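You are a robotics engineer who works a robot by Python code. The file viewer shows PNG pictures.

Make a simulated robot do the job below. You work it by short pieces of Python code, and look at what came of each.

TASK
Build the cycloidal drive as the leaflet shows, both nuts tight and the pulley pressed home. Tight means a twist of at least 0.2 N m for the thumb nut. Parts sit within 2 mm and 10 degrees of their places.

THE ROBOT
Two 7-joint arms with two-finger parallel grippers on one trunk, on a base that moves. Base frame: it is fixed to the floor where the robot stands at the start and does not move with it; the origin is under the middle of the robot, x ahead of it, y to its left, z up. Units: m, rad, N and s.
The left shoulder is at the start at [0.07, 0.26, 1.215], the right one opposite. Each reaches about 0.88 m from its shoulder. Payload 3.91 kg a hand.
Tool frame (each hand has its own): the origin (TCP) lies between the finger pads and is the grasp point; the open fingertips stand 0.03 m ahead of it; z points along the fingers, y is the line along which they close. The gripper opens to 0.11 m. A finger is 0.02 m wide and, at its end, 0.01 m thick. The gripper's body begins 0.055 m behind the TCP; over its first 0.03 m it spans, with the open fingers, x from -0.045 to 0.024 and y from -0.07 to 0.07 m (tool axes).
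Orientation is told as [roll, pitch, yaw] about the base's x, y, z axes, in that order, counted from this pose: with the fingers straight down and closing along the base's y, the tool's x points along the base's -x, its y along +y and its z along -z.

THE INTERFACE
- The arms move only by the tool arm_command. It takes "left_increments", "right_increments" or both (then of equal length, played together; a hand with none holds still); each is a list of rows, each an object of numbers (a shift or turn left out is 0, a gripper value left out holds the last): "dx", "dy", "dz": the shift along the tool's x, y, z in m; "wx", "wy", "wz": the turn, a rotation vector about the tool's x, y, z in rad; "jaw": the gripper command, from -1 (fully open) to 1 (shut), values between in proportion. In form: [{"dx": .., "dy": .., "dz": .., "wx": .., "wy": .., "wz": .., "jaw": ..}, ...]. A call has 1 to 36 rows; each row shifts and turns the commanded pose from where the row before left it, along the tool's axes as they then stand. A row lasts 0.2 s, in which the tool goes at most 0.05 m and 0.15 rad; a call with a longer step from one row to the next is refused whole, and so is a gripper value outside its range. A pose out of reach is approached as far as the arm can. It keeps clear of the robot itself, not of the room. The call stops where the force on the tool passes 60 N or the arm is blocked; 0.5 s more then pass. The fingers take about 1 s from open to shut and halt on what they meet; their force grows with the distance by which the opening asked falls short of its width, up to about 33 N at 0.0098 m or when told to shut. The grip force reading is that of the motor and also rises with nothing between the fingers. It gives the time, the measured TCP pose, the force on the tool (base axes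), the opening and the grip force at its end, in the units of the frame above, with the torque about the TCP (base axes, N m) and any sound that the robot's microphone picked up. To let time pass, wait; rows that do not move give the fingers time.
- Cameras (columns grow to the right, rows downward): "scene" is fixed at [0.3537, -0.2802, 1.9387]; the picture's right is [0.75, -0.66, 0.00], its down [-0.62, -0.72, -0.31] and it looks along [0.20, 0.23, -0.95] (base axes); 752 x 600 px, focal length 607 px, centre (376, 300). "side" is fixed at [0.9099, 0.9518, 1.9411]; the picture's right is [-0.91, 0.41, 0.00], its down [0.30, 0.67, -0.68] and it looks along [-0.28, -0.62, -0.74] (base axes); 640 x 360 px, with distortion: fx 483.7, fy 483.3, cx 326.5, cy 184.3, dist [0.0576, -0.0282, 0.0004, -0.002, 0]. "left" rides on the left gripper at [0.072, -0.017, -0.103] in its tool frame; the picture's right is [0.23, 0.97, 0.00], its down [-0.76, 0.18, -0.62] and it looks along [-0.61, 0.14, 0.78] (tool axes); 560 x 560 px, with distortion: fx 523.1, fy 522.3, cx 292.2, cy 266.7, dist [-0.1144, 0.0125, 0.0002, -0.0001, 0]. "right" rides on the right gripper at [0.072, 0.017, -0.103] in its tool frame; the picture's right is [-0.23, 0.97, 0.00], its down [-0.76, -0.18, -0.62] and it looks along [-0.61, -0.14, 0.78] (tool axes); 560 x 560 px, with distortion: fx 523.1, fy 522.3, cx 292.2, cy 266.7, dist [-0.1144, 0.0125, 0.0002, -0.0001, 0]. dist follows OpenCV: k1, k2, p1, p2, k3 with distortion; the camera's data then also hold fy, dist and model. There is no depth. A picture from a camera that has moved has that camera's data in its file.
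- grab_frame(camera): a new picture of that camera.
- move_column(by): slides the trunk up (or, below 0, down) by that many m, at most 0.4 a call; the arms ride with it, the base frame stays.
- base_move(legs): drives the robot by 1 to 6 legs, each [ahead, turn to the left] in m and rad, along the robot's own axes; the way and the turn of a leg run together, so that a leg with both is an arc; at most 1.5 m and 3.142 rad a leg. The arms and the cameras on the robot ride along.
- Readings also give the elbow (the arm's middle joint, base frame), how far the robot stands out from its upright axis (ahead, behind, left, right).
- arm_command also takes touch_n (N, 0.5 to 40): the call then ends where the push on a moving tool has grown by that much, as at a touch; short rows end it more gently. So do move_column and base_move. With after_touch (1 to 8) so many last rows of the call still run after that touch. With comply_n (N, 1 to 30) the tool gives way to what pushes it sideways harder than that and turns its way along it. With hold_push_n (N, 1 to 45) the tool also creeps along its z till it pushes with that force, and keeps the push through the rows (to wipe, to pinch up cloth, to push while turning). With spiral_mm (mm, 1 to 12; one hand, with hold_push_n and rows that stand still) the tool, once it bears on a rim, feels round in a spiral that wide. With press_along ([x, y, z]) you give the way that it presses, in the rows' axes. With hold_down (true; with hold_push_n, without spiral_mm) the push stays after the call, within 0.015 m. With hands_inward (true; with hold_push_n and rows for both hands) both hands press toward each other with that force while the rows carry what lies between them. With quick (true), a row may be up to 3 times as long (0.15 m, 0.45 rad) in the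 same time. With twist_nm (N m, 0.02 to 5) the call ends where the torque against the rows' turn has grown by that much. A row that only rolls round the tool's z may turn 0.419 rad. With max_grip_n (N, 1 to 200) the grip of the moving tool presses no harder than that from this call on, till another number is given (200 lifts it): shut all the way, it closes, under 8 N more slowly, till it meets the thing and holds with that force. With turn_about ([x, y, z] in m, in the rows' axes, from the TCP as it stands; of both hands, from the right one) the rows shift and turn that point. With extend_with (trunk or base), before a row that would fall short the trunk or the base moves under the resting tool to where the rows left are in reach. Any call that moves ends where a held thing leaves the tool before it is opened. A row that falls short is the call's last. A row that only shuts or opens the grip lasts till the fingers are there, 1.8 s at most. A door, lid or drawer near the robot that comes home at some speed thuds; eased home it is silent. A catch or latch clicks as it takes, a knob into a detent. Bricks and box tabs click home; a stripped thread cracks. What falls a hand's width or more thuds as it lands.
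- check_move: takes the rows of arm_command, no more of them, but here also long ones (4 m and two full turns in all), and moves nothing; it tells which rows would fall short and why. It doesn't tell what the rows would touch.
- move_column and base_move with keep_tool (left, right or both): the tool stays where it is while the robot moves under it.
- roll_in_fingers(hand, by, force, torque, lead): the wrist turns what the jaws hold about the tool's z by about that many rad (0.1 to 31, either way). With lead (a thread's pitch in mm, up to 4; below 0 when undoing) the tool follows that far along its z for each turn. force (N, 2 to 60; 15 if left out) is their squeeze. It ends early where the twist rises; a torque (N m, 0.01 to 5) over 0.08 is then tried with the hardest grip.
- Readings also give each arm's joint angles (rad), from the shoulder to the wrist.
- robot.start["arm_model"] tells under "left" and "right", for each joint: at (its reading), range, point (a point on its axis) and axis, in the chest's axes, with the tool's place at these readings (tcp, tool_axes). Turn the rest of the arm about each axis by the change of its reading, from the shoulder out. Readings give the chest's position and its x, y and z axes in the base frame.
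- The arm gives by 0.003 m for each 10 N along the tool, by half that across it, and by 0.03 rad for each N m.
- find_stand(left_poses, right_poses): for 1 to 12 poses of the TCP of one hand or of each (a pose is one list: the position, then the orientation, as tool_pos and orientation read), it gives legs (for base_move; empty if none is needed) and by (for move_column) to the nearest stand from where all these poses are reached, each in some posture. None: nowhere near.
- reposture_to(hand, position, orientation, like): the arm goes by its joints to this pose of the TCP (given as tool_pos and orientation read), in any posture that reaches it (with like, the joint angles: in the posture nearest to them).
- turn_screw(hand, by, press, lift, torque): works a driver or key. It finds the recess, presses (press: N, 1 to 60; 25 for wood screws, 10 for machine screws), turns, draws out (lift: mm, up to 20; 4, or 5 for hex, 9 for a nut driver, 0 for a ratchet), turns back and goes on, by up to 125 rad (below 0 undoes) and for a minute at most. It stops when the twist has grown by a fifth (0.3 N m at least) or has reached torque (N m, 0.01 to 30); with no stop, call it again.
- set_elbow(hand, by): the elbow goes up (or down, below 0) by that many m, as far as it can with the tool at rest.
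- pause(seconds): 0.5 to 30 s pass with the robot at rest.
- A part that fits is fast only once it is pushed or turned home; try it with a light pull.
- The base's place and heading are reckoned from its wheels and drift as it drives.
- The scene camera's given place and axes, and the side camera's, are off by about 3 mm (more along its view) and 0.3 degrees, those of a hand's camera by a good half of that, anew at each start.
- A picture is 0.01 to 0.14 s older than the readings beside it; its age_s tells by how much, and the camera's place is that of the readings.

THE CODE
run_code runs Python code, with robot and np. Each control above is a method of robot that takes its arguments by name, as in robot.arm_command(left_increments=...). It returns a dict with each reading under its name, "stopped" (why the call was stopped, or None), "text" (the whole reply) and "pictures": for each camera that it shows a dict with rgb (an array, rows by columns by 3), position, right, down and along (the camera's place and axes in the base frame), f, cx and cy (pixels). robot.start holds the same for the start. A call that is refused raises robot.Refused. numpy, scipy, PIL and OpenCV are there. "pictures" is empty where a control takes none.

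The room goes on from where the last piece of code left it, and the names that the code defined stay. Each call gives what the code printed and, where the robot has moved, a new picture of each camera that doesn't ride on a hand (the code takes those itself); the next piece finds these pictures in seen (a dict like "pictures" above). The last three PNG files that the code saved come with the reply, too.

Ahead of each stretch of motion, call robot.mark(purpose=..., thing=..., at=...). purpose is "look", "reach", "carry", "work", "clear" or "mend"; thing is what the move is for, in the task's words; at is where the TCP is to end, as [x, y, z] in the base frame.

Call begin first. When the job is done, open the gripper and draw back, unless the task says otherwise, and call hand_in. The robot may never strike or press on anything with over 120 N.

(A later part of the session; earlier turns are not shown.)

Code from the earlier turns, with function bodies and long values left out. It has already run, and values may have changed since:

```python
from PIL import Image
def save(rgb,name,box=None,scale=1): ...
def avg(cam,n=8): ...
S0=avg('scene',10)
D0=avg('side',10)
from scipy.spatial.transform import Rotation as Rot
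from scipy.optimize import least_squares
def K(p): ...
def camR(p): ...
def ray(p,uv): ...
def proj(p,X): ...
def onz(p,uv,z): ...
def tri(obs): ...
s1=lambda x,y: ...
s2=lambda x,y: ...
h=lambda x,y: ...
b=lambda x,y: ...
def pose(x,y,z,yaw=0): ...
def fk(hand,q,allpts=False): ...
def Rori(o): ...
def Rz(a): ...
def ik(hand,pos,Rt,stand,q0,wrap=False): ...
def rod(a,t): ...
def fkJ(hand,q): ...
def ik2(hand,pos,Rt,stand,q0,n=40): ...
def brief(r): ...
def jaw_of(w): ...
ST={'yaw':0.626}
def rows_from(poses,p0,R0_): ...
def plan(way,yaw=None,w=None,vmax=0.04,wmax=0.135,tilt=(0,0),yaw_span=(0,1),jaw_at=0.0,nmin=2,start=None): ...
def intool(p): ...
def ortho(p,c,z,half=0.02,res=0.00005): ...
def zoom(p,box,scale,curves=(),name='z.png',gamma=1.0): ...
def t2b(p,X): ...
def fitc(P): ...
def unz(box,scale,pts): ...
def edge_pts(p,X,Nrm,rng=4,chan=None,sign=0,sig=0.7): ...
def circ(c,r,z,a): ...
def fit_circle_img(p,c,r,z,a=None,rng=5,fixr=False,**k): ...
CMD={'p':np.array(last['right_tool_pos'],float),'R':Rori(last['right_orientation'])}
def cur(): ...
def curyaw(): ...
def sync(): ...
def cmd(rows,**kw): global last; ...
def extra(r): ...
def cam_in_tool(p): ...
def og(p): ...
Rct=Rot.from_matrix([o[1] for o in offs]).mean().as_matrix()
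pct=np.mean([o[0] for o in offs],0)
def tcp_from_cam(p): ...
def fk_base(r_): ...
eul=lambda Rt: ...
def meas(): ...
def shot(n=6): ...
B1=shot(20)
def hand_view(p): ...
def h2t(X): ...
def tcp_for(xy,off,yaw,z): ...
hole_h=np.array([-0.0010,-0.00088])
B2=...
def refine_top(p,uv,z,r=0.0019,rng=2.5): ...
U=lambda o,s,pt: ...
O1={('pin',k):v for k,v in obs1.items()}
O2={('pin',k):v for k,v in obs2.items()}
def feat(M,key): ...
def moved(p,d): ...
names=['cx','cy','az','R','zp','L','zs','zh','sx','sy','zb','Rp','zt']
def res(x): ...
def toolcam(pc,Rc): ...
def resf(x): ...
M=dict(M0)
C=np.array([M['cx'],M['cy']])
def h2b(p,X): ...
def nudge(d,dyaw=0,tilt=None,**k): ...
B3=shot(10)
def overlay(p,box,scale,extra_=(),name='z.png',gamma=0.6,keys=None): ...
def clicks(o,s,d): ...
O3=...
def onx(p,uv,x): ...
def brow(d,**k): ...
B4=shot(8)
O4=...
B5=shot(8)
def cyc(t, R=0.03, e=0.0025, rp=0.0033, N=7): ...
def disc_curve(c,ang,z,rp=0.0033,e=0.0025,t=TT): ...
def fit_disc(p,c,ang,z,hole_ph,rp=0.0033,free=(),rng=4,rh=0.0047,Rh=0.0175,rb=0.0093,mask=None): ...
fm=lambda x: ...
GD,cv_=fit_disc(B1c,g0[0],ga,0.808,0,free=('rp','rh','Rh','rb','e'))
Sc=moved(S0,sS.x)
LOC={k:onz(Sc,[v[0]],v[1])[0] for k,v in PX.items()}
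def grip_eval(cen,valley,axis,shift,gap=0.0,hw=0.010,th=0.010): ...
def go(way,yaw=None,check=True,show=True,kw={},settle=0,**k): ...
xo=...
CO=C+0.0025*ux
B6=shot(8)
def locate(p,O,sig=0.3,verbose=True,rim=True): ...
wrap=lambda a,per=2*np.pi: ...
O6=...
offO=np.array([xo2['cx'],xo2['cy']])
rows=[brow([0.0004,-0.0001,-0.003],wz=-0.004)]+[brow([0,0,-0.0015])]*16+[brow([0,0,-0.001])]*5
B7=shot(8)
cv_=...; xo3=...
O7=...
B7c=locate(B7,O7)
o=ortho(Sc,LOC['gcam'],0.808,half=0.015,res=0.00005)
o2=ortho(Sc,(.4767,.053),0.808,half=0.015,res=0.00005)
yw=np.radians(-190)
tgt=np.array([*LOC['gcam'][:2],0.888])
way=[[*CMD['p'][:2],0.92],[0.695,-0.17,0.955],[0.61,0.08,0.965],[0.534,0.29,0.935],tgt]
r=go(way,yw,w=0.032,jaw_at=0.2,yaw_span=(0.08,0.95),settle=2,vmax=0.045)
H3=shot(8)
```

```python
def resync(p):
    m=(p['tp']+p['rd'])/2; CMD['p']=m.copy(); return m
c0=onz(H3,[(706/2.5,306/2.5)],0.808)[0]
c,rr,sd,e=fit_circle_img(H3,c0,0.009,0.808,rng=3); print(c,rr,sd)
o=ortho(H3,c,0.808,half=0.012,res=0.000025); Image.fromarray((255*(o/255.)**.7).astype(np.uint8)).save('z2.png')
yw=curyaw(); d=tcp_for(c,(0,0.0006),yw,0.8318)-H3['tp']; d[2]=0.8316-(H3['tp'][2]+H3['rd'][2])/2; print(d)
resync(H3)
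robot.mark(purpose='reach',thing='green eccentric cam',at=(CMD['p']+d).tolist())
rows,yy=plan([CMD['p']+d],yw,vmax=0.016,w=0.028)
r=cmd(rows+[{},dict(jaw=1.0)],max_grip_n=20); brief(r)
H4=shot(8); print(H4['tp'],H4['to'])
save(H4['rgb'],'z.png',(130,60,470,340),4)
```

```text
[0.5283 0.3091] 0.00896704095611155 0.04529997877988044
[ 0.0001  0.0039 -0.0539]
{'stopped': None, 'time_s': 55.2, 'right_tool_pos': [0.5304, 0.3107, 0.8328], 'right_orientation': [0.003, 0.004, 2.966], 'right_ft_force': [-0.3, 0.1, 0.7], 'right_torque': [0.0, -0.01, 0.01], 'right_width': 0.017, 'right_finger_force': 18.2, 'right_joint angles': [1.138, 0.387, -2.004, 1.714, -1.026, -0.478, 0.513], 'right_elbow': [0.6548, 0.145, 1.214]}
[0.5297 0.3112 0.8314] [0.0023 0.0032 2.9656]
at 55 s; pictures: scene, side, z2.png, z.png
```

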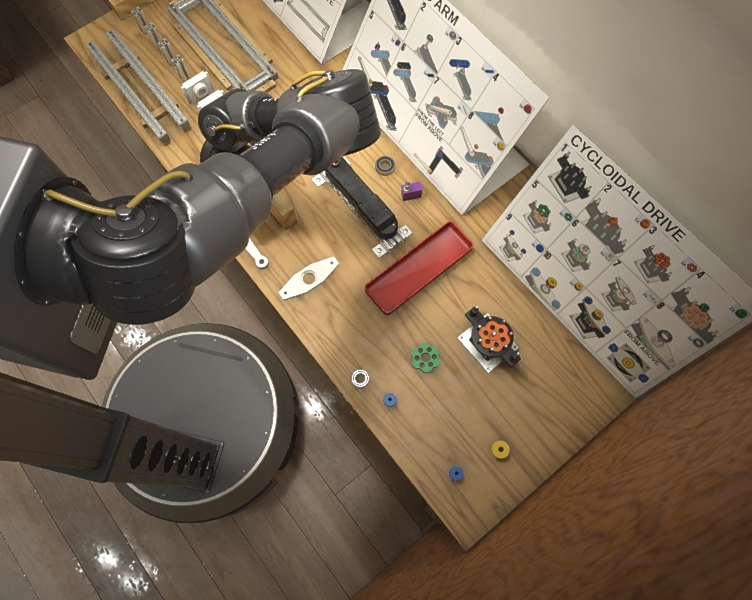

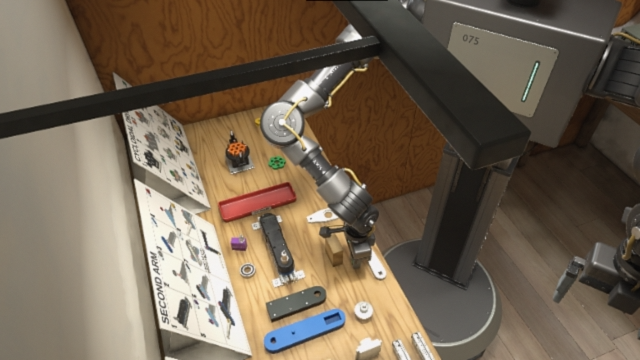

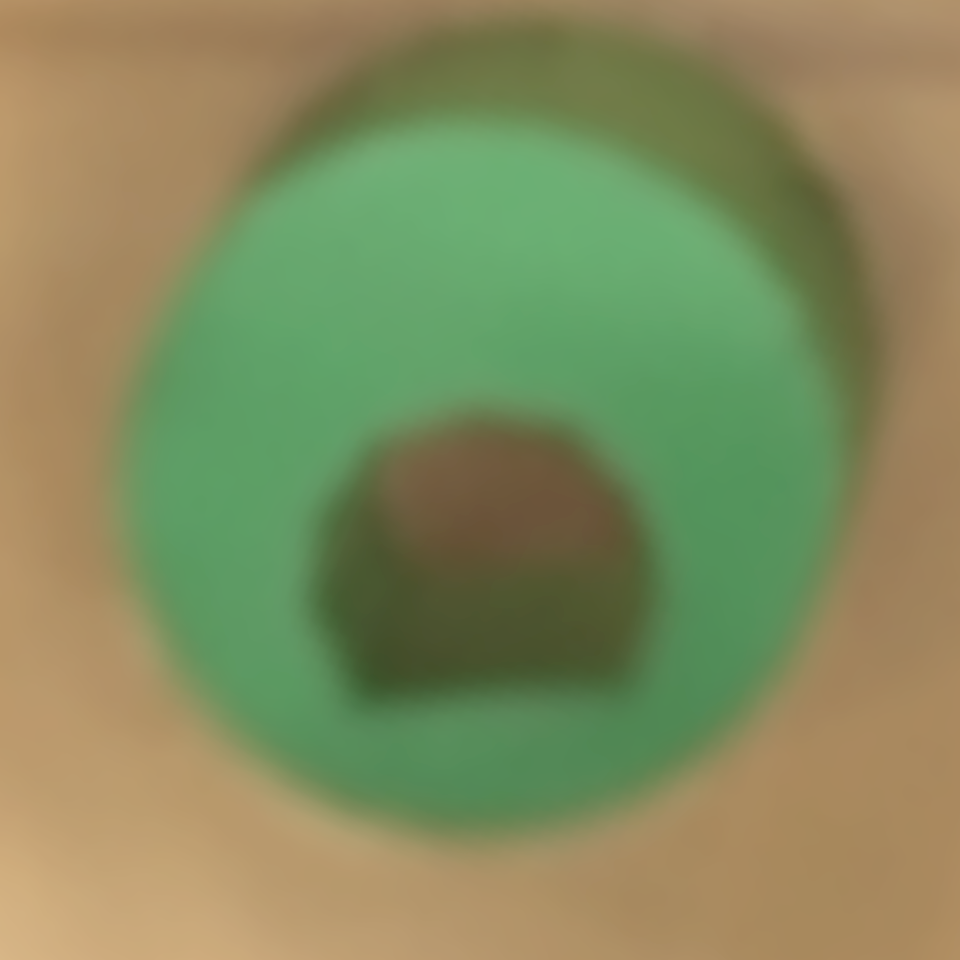

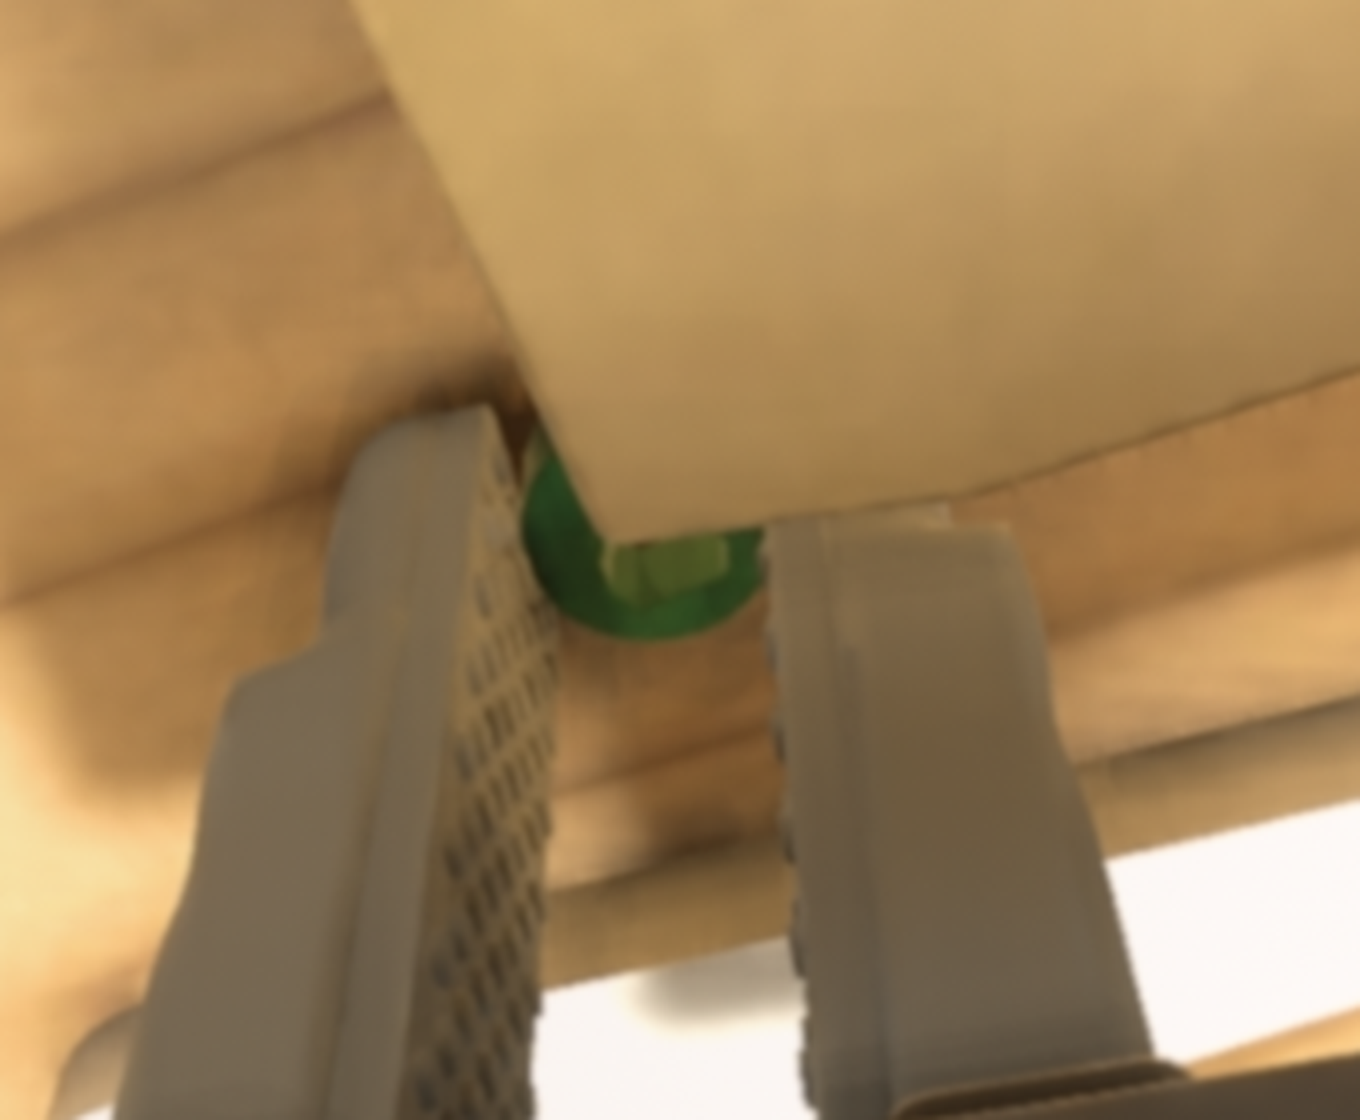

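```python
yw=np.radians(-105.1); holeG=np.array([-0.0024,0.0])
tgt=tcp_for(C,holeG,yw,0.910)
way=[[*CMD['p'][:2],0.905],[0.545,0.25,0.95],[0.64,0.0,0.965],[tgt[0]-0.002,tgt[1]+0.012,0.945],tgt]
robot.mark(purpose='carry',thing='green eccentric cam',at=tgt.tolist())
r=go(way,yw,yaw_span=(0.12,0.93),settle=3,vmax=0.043)
B8=shot(10); print(B8['tp'],B8['to'])
q=hand_view(B8)
for z in (-0.023,-0.024): c,rr,sd,e=fit_circle_img(q,(0.0,0.0006),0.009,z,rng=5); print(z,c*1e3,rr*1e3,sd)
o=ortho(q,(0,0),-0.0238,half=0.012,res=0.000025); Image.fromarray((255*(o/255.)**.7).astype(np.uint8)).save('z2.png')
overlay(B8,(110,0,490,330),3.6,[e])
```

```text
{'stopped': None, 'time_s': 59.8, 'right_tool_pos': [0.7099, -0.1977, 0.9113], 'right_orientation': [0.0, -0.003, -1.834], 'right_ft_force': [0.8, 0.4, -1.0], 'right_torque': [-0.01, 0.0, -0.03], 'right_width': 0.017, 'right_finger_force': 18.3, 'right_joint angles': [1.21, 1.585, -2.063, 1.522, -0.719, 0.042, -2.297], 'right_elbow': [0.559, -0.2453, 1.3525]}
err mm [1.66 0.92 1.3 ] rows 21
[ 0.7105 -0.1989  0.9113] [-0.001  -0.0009 -1.832 ]
-0.023 [0.5454 0.429 ] 8.987941554133515 0.0473423752695417
-0.024 [-0.0281  0.5682] 9.057114717544891 0.0481250222300611
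at 60 s; pictures: scene, side, z2.png, z.png
```

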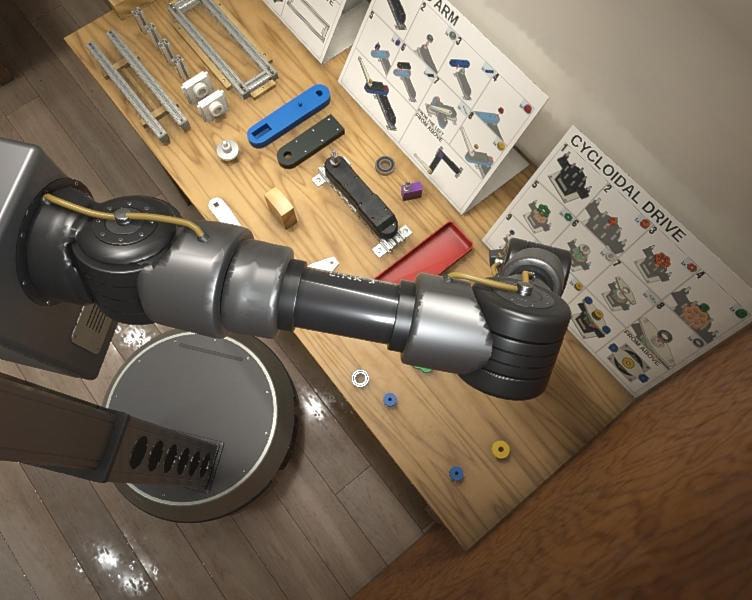

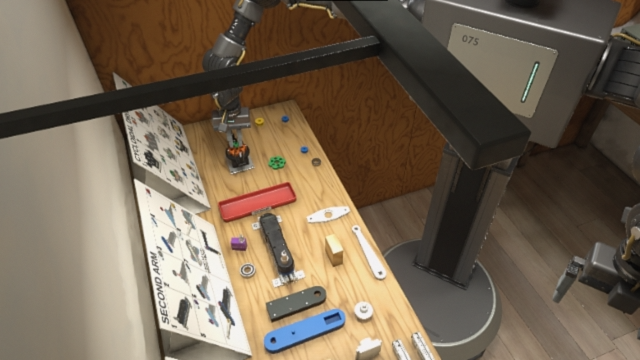

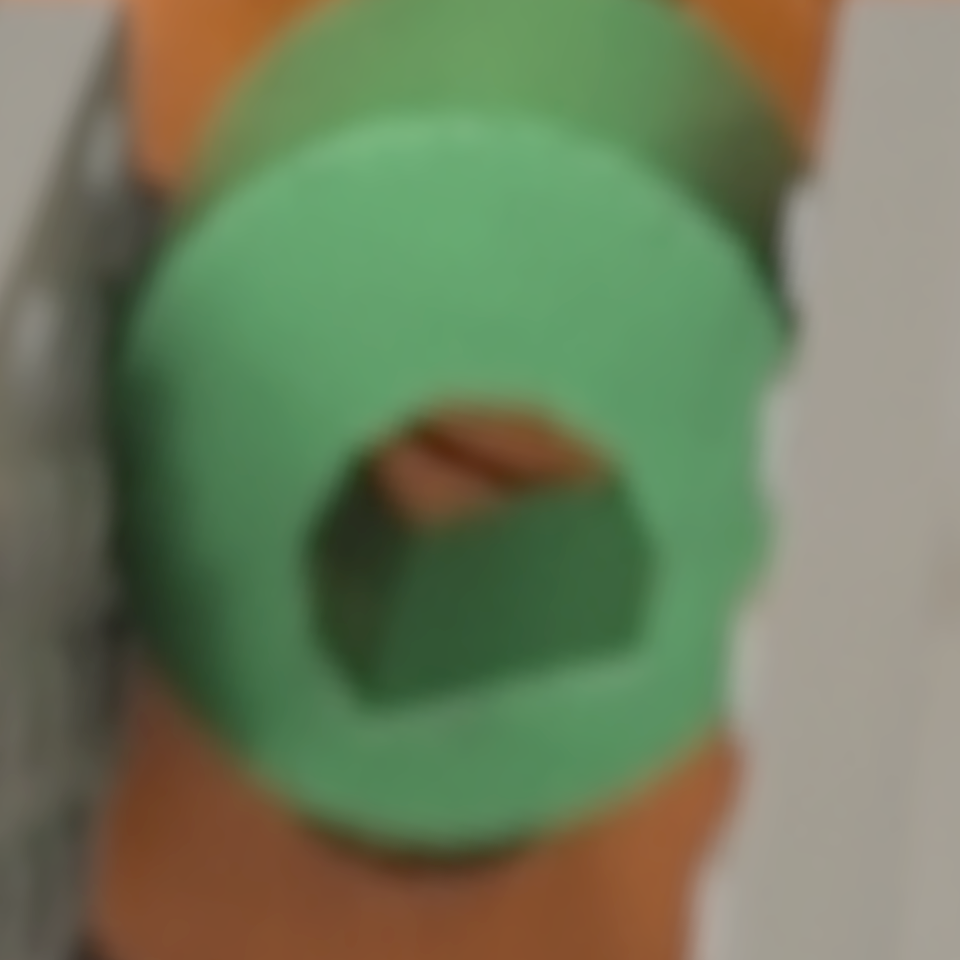

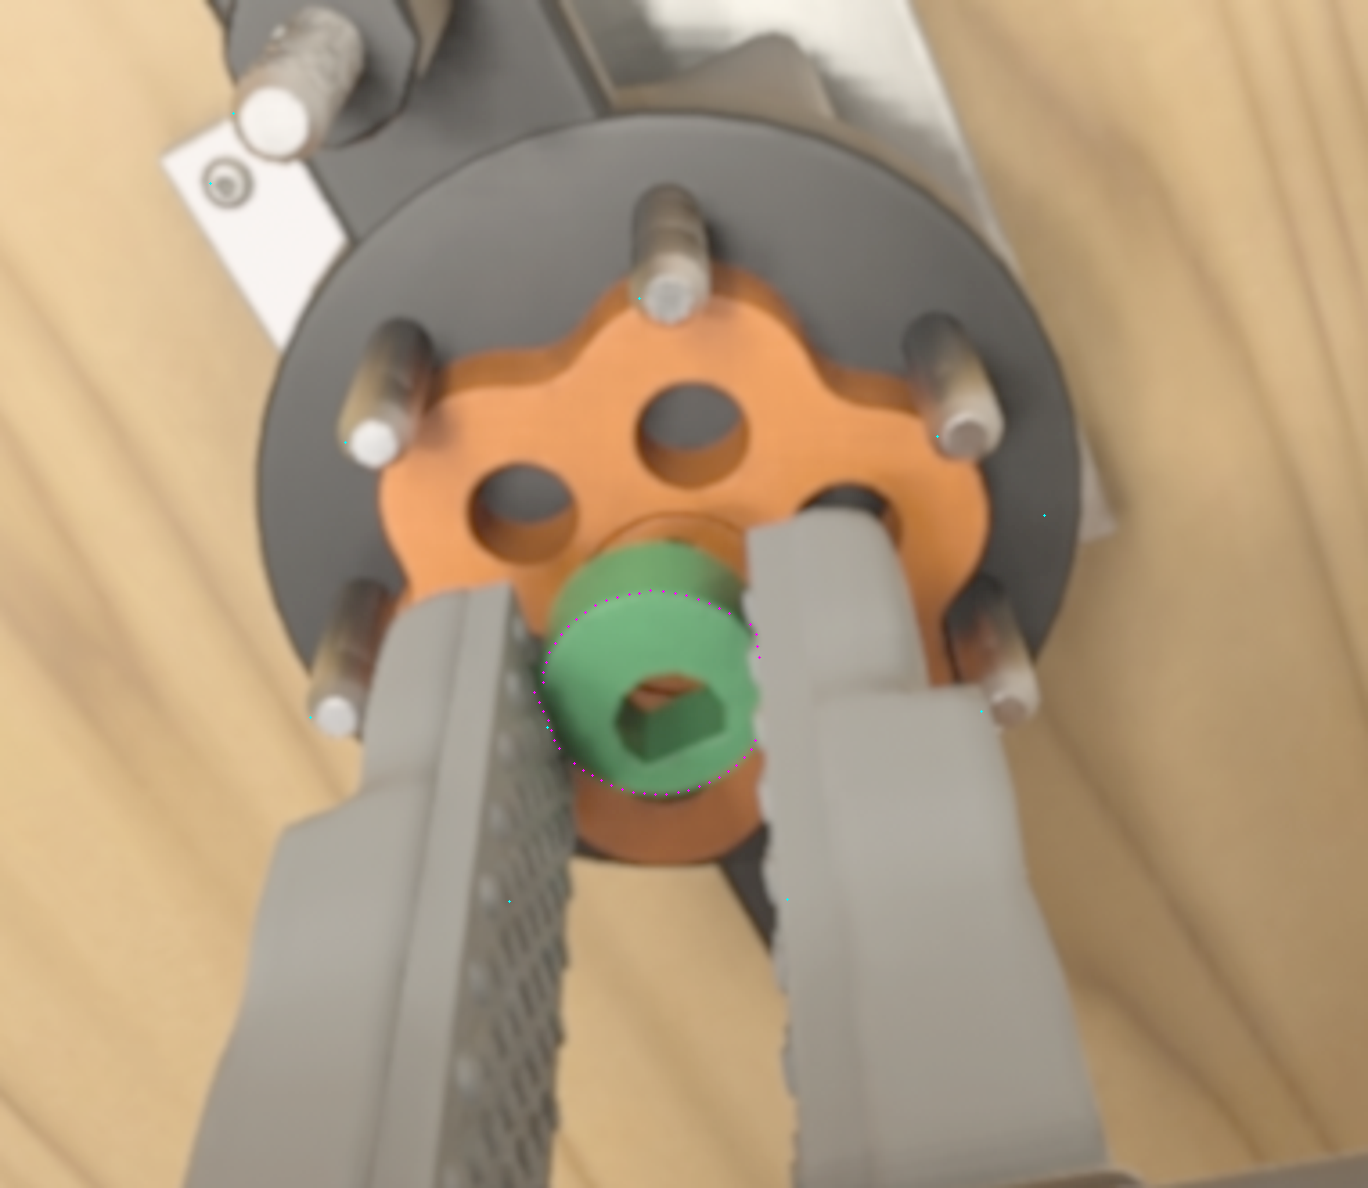

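```python
O8=clicks((110,0),3.6,{('pin',3):(669,299),('pin',4):(373,442),('pin',5):(335,716),('pin',2):(966,437),('pin',1):(1009,709),('stud',-1):(274,122),('scr',-1,-1):(227,182)})
B8c=locate(B8,O8); holeG=np.array([-0.00208,-0.00011]); zbG=-0.0314
err=h2b(B8c,[*holeG,zbG])[0]-[*C,0]; print('hole',err*1e3,'ang',np.degrees(wrap(B8c['to'][2]+np.radians(13.5)-M['az'])))
xx,cv_=fit_disc(B8c,CO,M['az'],0.860,np.pi/6,rp=GD['rp'],rh=GD['rh'],Rh=GD['Rh'],rb=GD['rb'],rng=3,free=('z',),mask=lambda e:e[:,1]<138); print(fm(xx),CO)
```

```text
d [-2.0046  1.2192  0.2909 -0.9909 -3.2734  2.6278] res [-0.  -0.1  0.3 -0.1  0.2  0.1 -0.3  0.1 -1.1  0.6 -0.1 -2.5  0.5  0.2] rim 53 
tcp [ 708.5136 -197.6903  911.5656] [ 0.0024 -0.001  -1.8293] cmd [ 708.2401 -198.6224  910.    ] [ 0.      0.     -1.8343]
hole [  0.5393   1.1603 880.1681] ang 0.5569236631149517
{'cx': 706.88, 'cy': -204.02, 'ang': -91.67, 'z': 861.25, 'rp': 3.34, 'rh': 4.87, 'Rh': 16.62, 'rb': 9.23, 'e': 2.5, 'med': 0.14} [ 0.7075 -0.2034]
at 60 s; pictures: none, as the robot has not moved
```

```python
O5=clicks((100,0),3.3,{('pin',0):(323,524),('pin',6):(644,365),('pin',5):(977,508),('pin',4):(1022,793),('scr',-1,-1):(1121,358)})
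VIEWS=[(B1,O1),(B2,O2),(B3,O3),(B4,O4),(B5,O5),(B6,O6),(B7,O7),(B8,O8)]
def rim_pts(q):
    a=np.arange(0,6.28,.06); X,N=circ(C,M['Rp'],M['zt'],a); e,nn,g=edge_pts(q,X,N,2,chan=(1,1,0),sign=1)
    v=q['position'][:2]-X[:,:2]; front=(N[:,:2]*v).sum(1)/np.linalg.norm(v,axis=1)
    return e[(g>35)&(e>3).all(1)&(e<556).all(1)&(front<0.15)]
RIM=[rim_pts(locate(p,O,verbose=False)) for p,O in VIEWS]
def remount(p,m):
    q=dict(p); Rt=Rori(p['to']); Rc=Rt@Rot.from_rotvec(m[3:6]).as_matrix()@Rct
    q['right'],q['down'],q['along']=Rc[:,0],Rc[:,1],Rc[:,2]; q['position']=p['tp']+Rt@(pct+m[:3]); return q
nm=len(names)
def res(x):
    Mx=dict(zip(names,x)); m=x[nm:nm+6]; out=[]
    for i,(p,O) in enumerate(VIEWS):
        d=x[nm+6+6*i:nm+12+6*i]; q=moved(remount(p,m),d)
        uv=proj(q,[feat(Mx,k) for k in O]); sg=np.array([0.6 if k[0]=='sh' else 0.3 for k in O])
        out.append(((uv-np.array(list(O.values())))/sg[:,None]).ravel())
        out+= [d[:3]/0.0008,d[3:]/0.0015]
        out.append((np.linalg.norm(onz(q,RIM[i],Mx['zt'])[:,:2]-[Mx['cx'],Mx['cy']],axis=1)-Mx['Rp'])/0.0003)
    out+=[m[:3]/0.0017,m[3:]/0.003]
    return np.concatenate(out)
sb=least_squares(res,np.r_[[M[k] for k in names],np.zeros(6+6*len(VIEWS))],x_scale=1e-3,loss='cauchy',max_nfev=40)
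sd=np.sqrt(np.diag(np.linalg.inv(sb.jac.T@sb.jac)))
print({k:(float(round(v*1e3,2)),float(round(e*1e3,2))) for k,v,e in zip(names,sb.x,sd)})
print('mount',sb.x[nm:nm+6]*1e3,sd[nm:nm+6]*1e3); print(sb.x[nm+6:].reshape(-1,6)*1e3)
Mx=dict(zip(names,sb.x))
for i,(p,O) in enumerate(VIEWS):
    q=moved(remount(p,sb.x[nm:nm+6]),sb.x[nm+6+6*i:nm+12+6*i])
    print(i+1,{k:np.round(proj(q,feat(Mx,k))[0]-uv,1).tolist() for k,uv in O.items() if np.abs(proj(q,feat(Mx,k))[0]-uv).max()>0.5})
```

```text
{'cx': (707.9, 0.61), 'cy': (-201.65, 0.39), 'az': (-1604.58, 3.13), 'R': (29.64, 0.33), 'zp': (875.48, 2.34), 'L': (54.44, 0.61), 'zs': (897.98, 2.18), 'zh': (878.75, 2.34), 'sx': (38.48, 0.44), 'sy': (33.61, 0.39), 'zb': (807.97, 2.97), 'Rp': (38.38, 0.44), 'zt': (854.29, 2.53)}
mount [-0.12   -0.08    0.0085 -0.4436 -1.5229  0.0374] [0.9054 0.6038 1.7    0.9295 1.9562 2.9746]
[[ 0.4694 -0.291   0.1357 -0.3616 -0.3306 -1.0375]
 [-0.0526 -1.0025 -0.6069 -0.9776  0.2377  0.6498]
 [-0.6355 -0.1081 -0.3595  0.2666 -1.2318 -0.5391]
 [ 0.147   0.1523  0.3032 -0.2781 -0.4389 -0.8985]
 [ 0.6394  0.0227  0.1151  0.6915  0.2603  0.4608]
 [-0.0185  0.0417  0.0583  0.0308 -0.2055 -0.1155]
 [-0.1389  1.529  -0.2294 -0.7022 -0.4945  1.2475]
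 [-1.9     0.2311  0.4185 -2.8309 -1.5076  0.2476]]
1 {('pin', 0): [0.5, 0.1], ('pin', 2): [-0.1, 1.3], ('stud', 1): [-0.1, -1.0]}
2 {('stud', 1): [0.9, 0.1]}
3 {('pin', 6): [0.5, -1.1], ('scr', 1, 1): [0.6, -0.1]}
4 {('pin', 1): [0.7, 1.7]}
5 {('pin', 0): [0.1, 0.8]}
6 {('pin', 0): [-0.2, -0.6]}
7 {('pin', 0): [0.3, 1.1], ('pin', 2): [-0.1, 0.5], ('pin', 3): [-0.1, 0.9]}
8 {('pin', 1): [-0.8, 0.5], ('stud', -1): [-0.1, -1.4]}
at 60 s; pictures: none, as the robot has not moved
```

```python
def res2(x):
    r_=res(x); Mx=dict(zip(names,x))
    return np.r_[r_,(Mx['R']-0.02995)/1e-5,x[nm:nm+6]/1e-5]
sb2=least_squares(res2,np.r_[[M[k] for k in names],np.zeros(6+6*len(VIEWS))],x_scale=1e-3,loss='soft_l1',max_nfev=40)
M=dict(zip(names,sb2.x)); print({k:float(round(v*1e3,2)) for k,v in M.items()},np.degrees(M['az'])); print(sb2.x[nm+6:].reshape(-1,6)*1e3)
C=np.array([M['cx'],M['cy']]); ux=np.array([np.cos(M['az']),np.sin(M['az'])]); CO=C+0.0025*ux; CG=C-0.0025*ux
for nm_,(p,O),off,tg in (('B5 cam seated',VIEWS[4],[*hole_h,-0.0308],C),('B4',VIEWS[3],[*hole_h,-0.0308],C),('B7 disc seated',VIEWS[6],[xo3['cx'],xo3['cy'],xo3['z']-0.008],CO),('B8',VIEWS[7],[*holeG,zbG],C)):
    q=locate(p,O,verbose=False); print(nm_,(h2b(q,off)[0]-[*tg,0])*1e3,q['to'])
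B8c=q; err=h2b(B8c,[*holeG,zbG])[0]-[*C,0]
xx,cv_=fit_disc(B8c,CO,M['az'],0.8602,np.pi/6,rp=GD['rp'],rh=GD['rh'],Rh=GD['Rh'],rb=GD['rb'],rng=3,mask=lambda e:e[:,1]<138); print(fm(xx),CO)
```

```text
{'cx': 708.23, 'cy': -201.53, 'az': -1604.57, 'R': 29.95, 'zp': 873.95, 'L': 54.96, 'zs': 896.79, 'zh': 877.28, 'sx': 38.92, 'sy': 34.0, 'zb': 805.54, 'Rp': 38.8, 'zt': 852.48} -91.9348109215625
[[ 1.0009 -0.0098  0.6527 -0.628  -0.2281 -0.8311]
 [-0.097  -1.051  -0.3097 -0.5796  0.2537  0.3951]
 [-0.7241 -0.2478 -0.3434  1.2193 -1.1899 -0.727 ]
 [ 0.0665  0.0527  0.2295 -0.0908 -0.6864 -0.3743]
 [ 0.5683 -0.1009 -0.1601  0.9875  0.2929  0.8824]
 [ 0.1352 -0.3236  0.0342  0.1109  0.0189 -0.033 ]
 [ 0.0268  1.1134 -0.4488 -0.5529 -0.1012  1.3629]
 [-1.3009  0.8449  0.4502 -4.4081 -1.5049 -0.3984]]
B5 cam seated [  0.8114   0.4734 852.0774] [-0.0017  0.0007  0.836 ]
B4 [ -0.2125  -0.8931 870.1952] [-0.0005 -0.0014  0.8342]
B7 disc seated [ -0.29     0.5748 853.0454] [ 0.0009 -0.0049  1.5372]
B8 [  0.5869   1.2574 880.366 ] [ 0.0017 -0.0039 -1.8316]
{'cx': 707.34, 'cy': -204.97, 'ang': -91.82, 'z': 860.2, 'rp': 3.34, 'rh': 4.87, 'Rh': 16.62, 'rb': 9.23, 'e': 2.5, 'med': 0.15} [ 0.7081 -0.204 ]
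at 60 s; pictures: none, as the robot has not moved
```

```python
robot.mark(purpose='carry',thing='green eccentric cam',at=[0.708,-0.200,0.8915])
rows=[brow([-0.0007,-0.0014,-0.003]),brow([-0.0003,-0.0006,-0.003]),brow([0,0,-0.0015])]+[brow([0,0,-0.001])]*6+[brow([0,0,-0.0015])]*4+[brow([0,0,-0.001])]*4
r=cmd(rows,touch_n=6); brief(r)
B9=shot(8); print(B9['tp'],B9['to'])
overlay(B9,(110,0,490,330),3.6)
```

```text
{'stopped': "stopped in row 17 (right hand): the force on the tool changed by as much as was asked; the commanded pose now lies on the row's line, as far along as the tool got", 'time_s': 63.6, 'right_tool_pos': [0.7102, -0.2006, 0.8935], 'right_orientation': [0.0, -0.003, -1.834], 'right_ft_force': [0.3, -0.7, -0.9], 'right_torque': [0.01, -0.01, -0.04], 'right_width': 0.017, 'right_finger_force': 18.8, 'right_joint angles': [1.159, 1.543, -2.094, 1.478, -0.639, 0.063, -2.279], 'right_elbow': [0.5703, -0.2398, 1.3434]}
[ 0.7092 -0.2016  0.8931] [-0.0011 -0.0016 -1.8334]
at 64 s; pictures: scene, side, z.png
```

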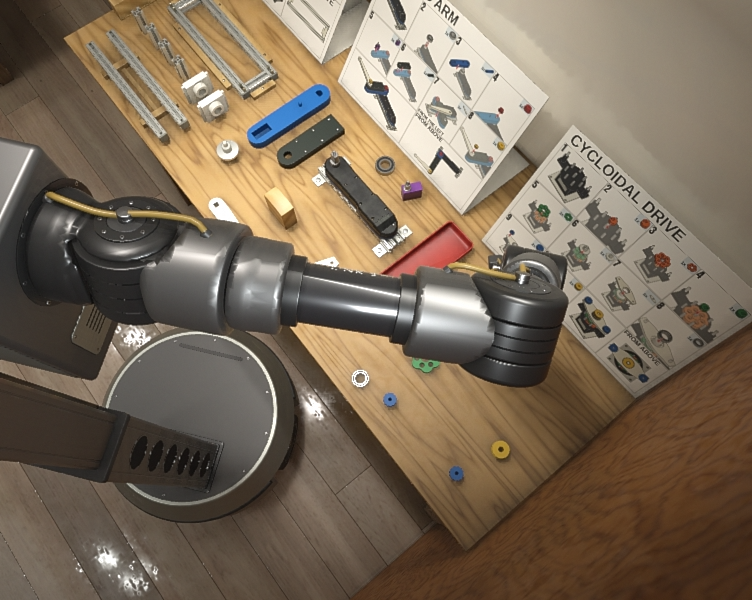

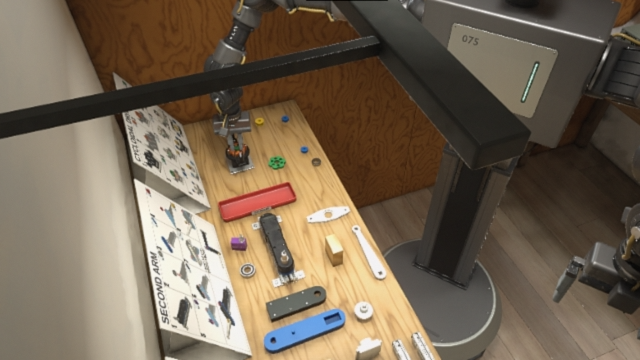

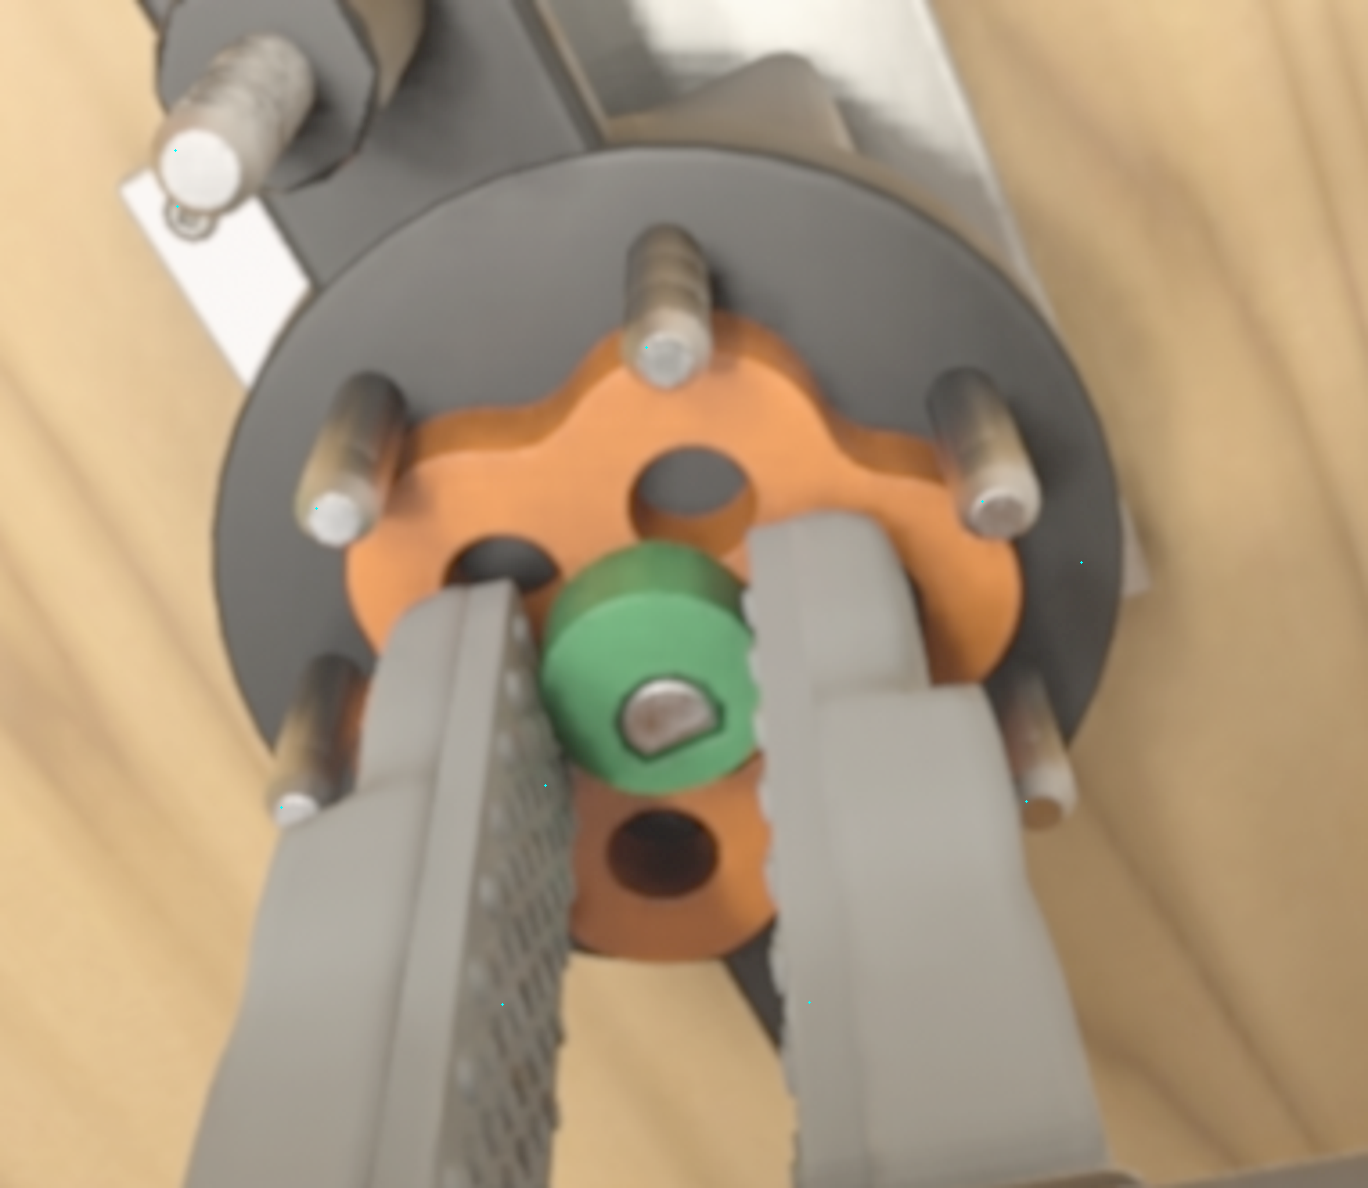

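```python
O9=clicks((110,0),3.6,{('pin',3):(665,356),('pin',4):(336,517),('pin',2):(1001,513),('pin',1):(1044,812),('stud',-1):(199,168),('scr',-1,-1):(190,215)})
B9c=locate(B9,O9); print('hole',(h2b(B9c,[*holeG,zbG])[0]-[*C,0])*1e3)
robot.mark(purpose='clear',thing='green eccentric cam',at=[0.709,-0.201,0.94])
r=cmd([dict(jaw=jaw_of(0.023))]); print(r['right_width'],r['right_ft_force'])
offG=np.array([-0.0068,0.0006]); yw=np.radians(23.92+4+60-180)
tgt=tcp_for(LOC['gdisc'][:2],offG,yw,0.868)
way=[[*CMD['p'][:2],0.915],[0.69,-0.193,0.94],[0.612,-0.148,0.92],tgt]
robot.mark(purpose='reach',thing='green cycloid disc',at=tgt.tolist())
r=go(way,yw,w=0.074,jaw_at=0.35,yaw_span=(0.15,1),settle=3,vmax=0.035)
H5=shot(8); print(H5['tp'],H5['to'])
x,cv_=fit_disc(H5,LOC['gdisc'],GD['ang'],0.808,0,rp=GD['rp'],rh=GD['rh'],Rh=GD['Rh'],rb=GD['rb'],rng=7,free=('z',)); print(fm(x))
zoom(H5,(0,0,560,400),2.5,[cv_],'z.png')
```

```text
d [-0.7135  1.3484 -0.1514 -0.0488  0.1061 -1.3173] res [-0.   1.3 -0.5  0.8 -0.5  0.1 -0.7 -0.4  0.2 -0.1  0.1  0. ] rim 58 
tcp [ 708.4809 -200.2742  892.9738] [-0.0012 -0.0016 -1.8347] cmd [ 709.1944 -201.6226  893.1253] [-0.0011 -0.0016 -1.8334]
hole [ -0.2359  -0.82   861.5772]
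0.0229 [0.3, -0.4, -0.2]
{'stopped': None, 'time_s': 67.3, 'right_tool_pos': [0.5968, -0.1359, 0.8662], 'right_orientation': [0.001, -0.005, -1.614], 'right_ft_force': [0.3, 0.1, 0.0], 'right_torque': [-0.02, -0.01, -0.01], 'right_width': 0.0734, 'right_finger_force': 0.1, 'right_joint angles': [1.018, 1.545, -2.166, 1.876, -0.443, -0.297, -2.32], 'right_elbow': [0.5636, -0.2416, 1.3411]}
err mm [-0.05  2.6  -1.8 ] rows 11
[ 0.5967 -0.1365  0.8658] [ 0.0017 -0.0053 -1.6128]
{'cx': 595.81, 'cy': -145.9, 'ang': 23.96, 'z': 807.85, 'rp': 3.34, 'rh': 4.87, 'Rh': 16.62, 'rb': 9.23, 'e': 2.5, 'med': 0.25}
at 67 s; pictures: scene, side, z.png
```

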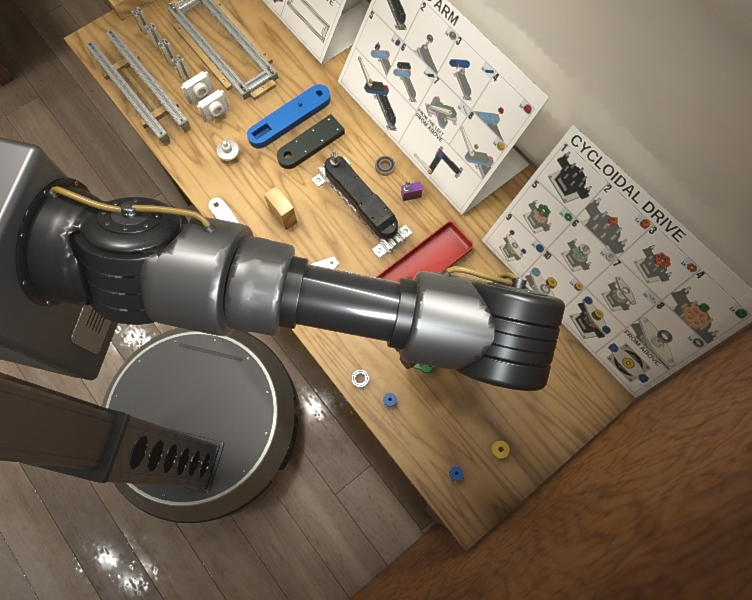

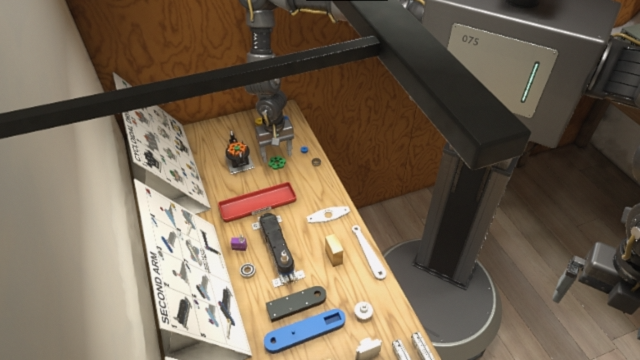

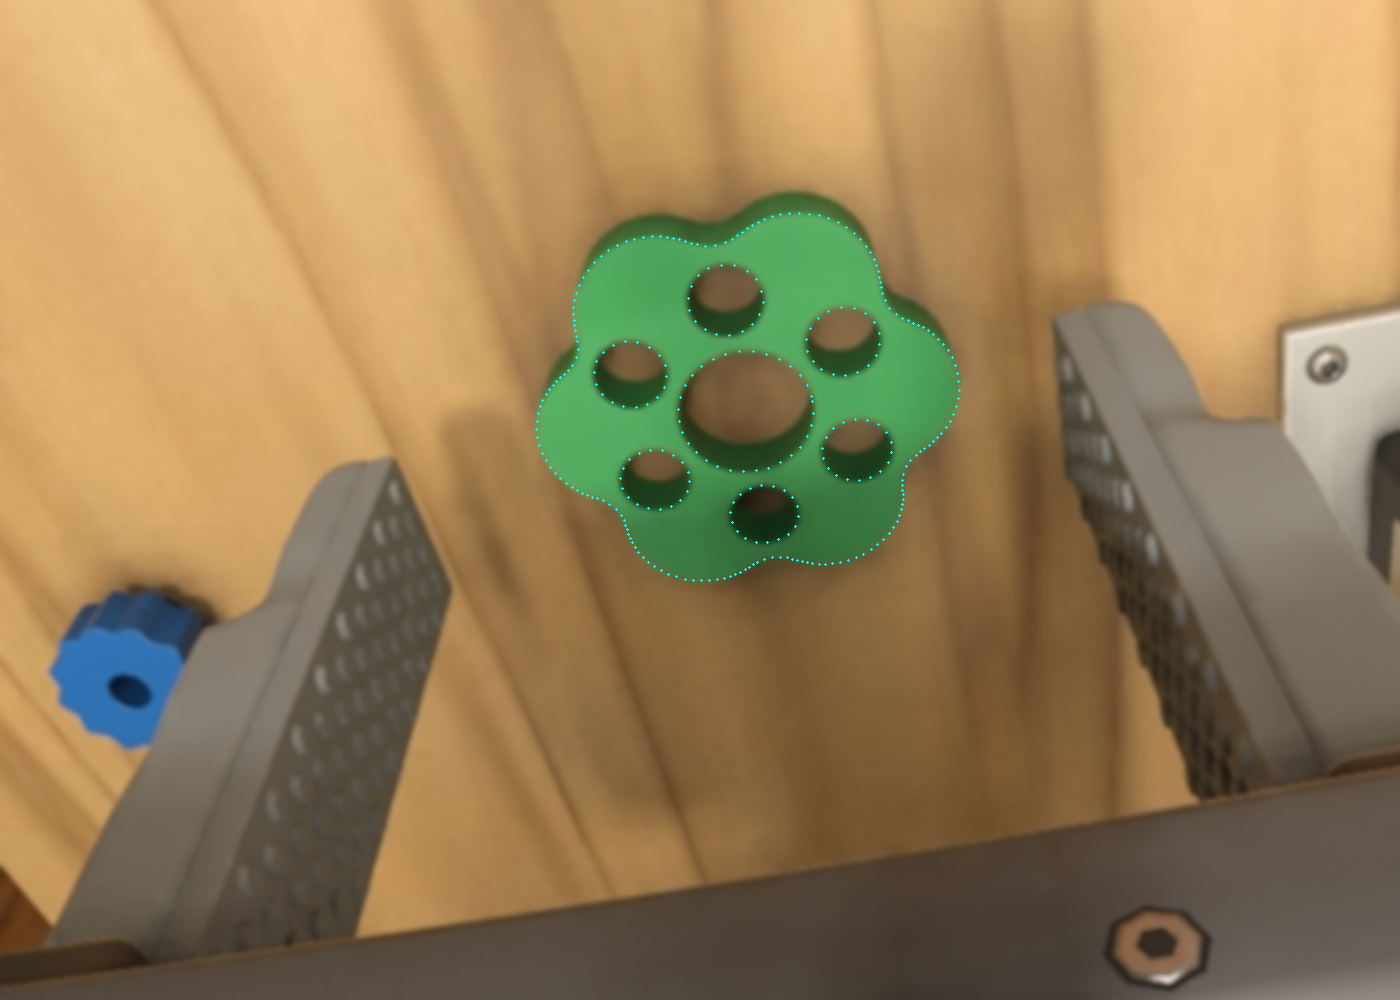

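```python
offG=np.array([-0.0071,0.0006]); yw=x['ang']+np.radians(4+60-180)
d=tcp_for((x['cx'],x['cy']),offG,yw,0.8318)-H5['tp']; d[2]=0.8316-(H5['tp'][2]+H5['rd'][2])/2; print(d)
resync(H5)
robot.mark(purpose='reach',thing='green cycloid disc',at=(CMD['p']+d).tolist())
dy_=wrap(yw-H5['to'][2])
rows,yy=plan([CMD['p']+d],curyaw()+dy_,vmax=0.012,w=0.066)
r=cmd(rows+[{},dict(jaw=1.0)],max_grip_n=20); ST['yaw']=yy; brief(r)
H6=shot(8); print(H6['tp'],H6['to'])
zt_=0.808-H6['tp'][2]
xg,cv_=fit_disc(hand_view(H6),offG,np.radians(-4),zt_,0,rp=GD['rp'],rh=GD['rh'],Rh=GD['Rh'],rb=GD['rb'],rng=6,free=('z',)); print(fm(xg),zt_)
zoom(H6,(130,80,470,340),4,[cv_],'z.png')
print(grip_eval(np.array([-.0025,0]),np.pi/6,np.radians(60)-xg['ang'],-xg['cx']-0.0005))
```

```text
[-0.     -0.0023 -0.0344]
{'stopped': None, 'time_s': 69.3, 'right_tool_pos': [0.5969, -0.1401, 0.8332], 'right_orientation': [0.002, 0.0, -1.605], 'right_ft_force': [0.2, -0.3, 1.8], 'right_torque': [-0.04, 0.03, -0.01], 'right_width': 0.0567, 'right_finger_force': 17.8, 'right_joint angles': [0.932, 1.454, -2.201, 1.777, -0.314, -0.269, -2.323], 'right_elbow': [0.5817, -0.225, 1.3177]}
[ 0.5966 -0.1393  0.8322] [ 0.0014  0.001  -1.605 ]
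{'cx': -6.82, 'cy': 0.51, 'ang': -4.24, 'z': -23.83, 'rp': 3.34, 'rh': 4.87, 'Rh': 16.62, 'rb': 9.23, 'e': 2.5, 'med': 0.26} -0.024195085198292388
[29.2 -1.3  1.6 29.2  1.3  2.4]
at 69 s; pictures: scene, side, z.png
```

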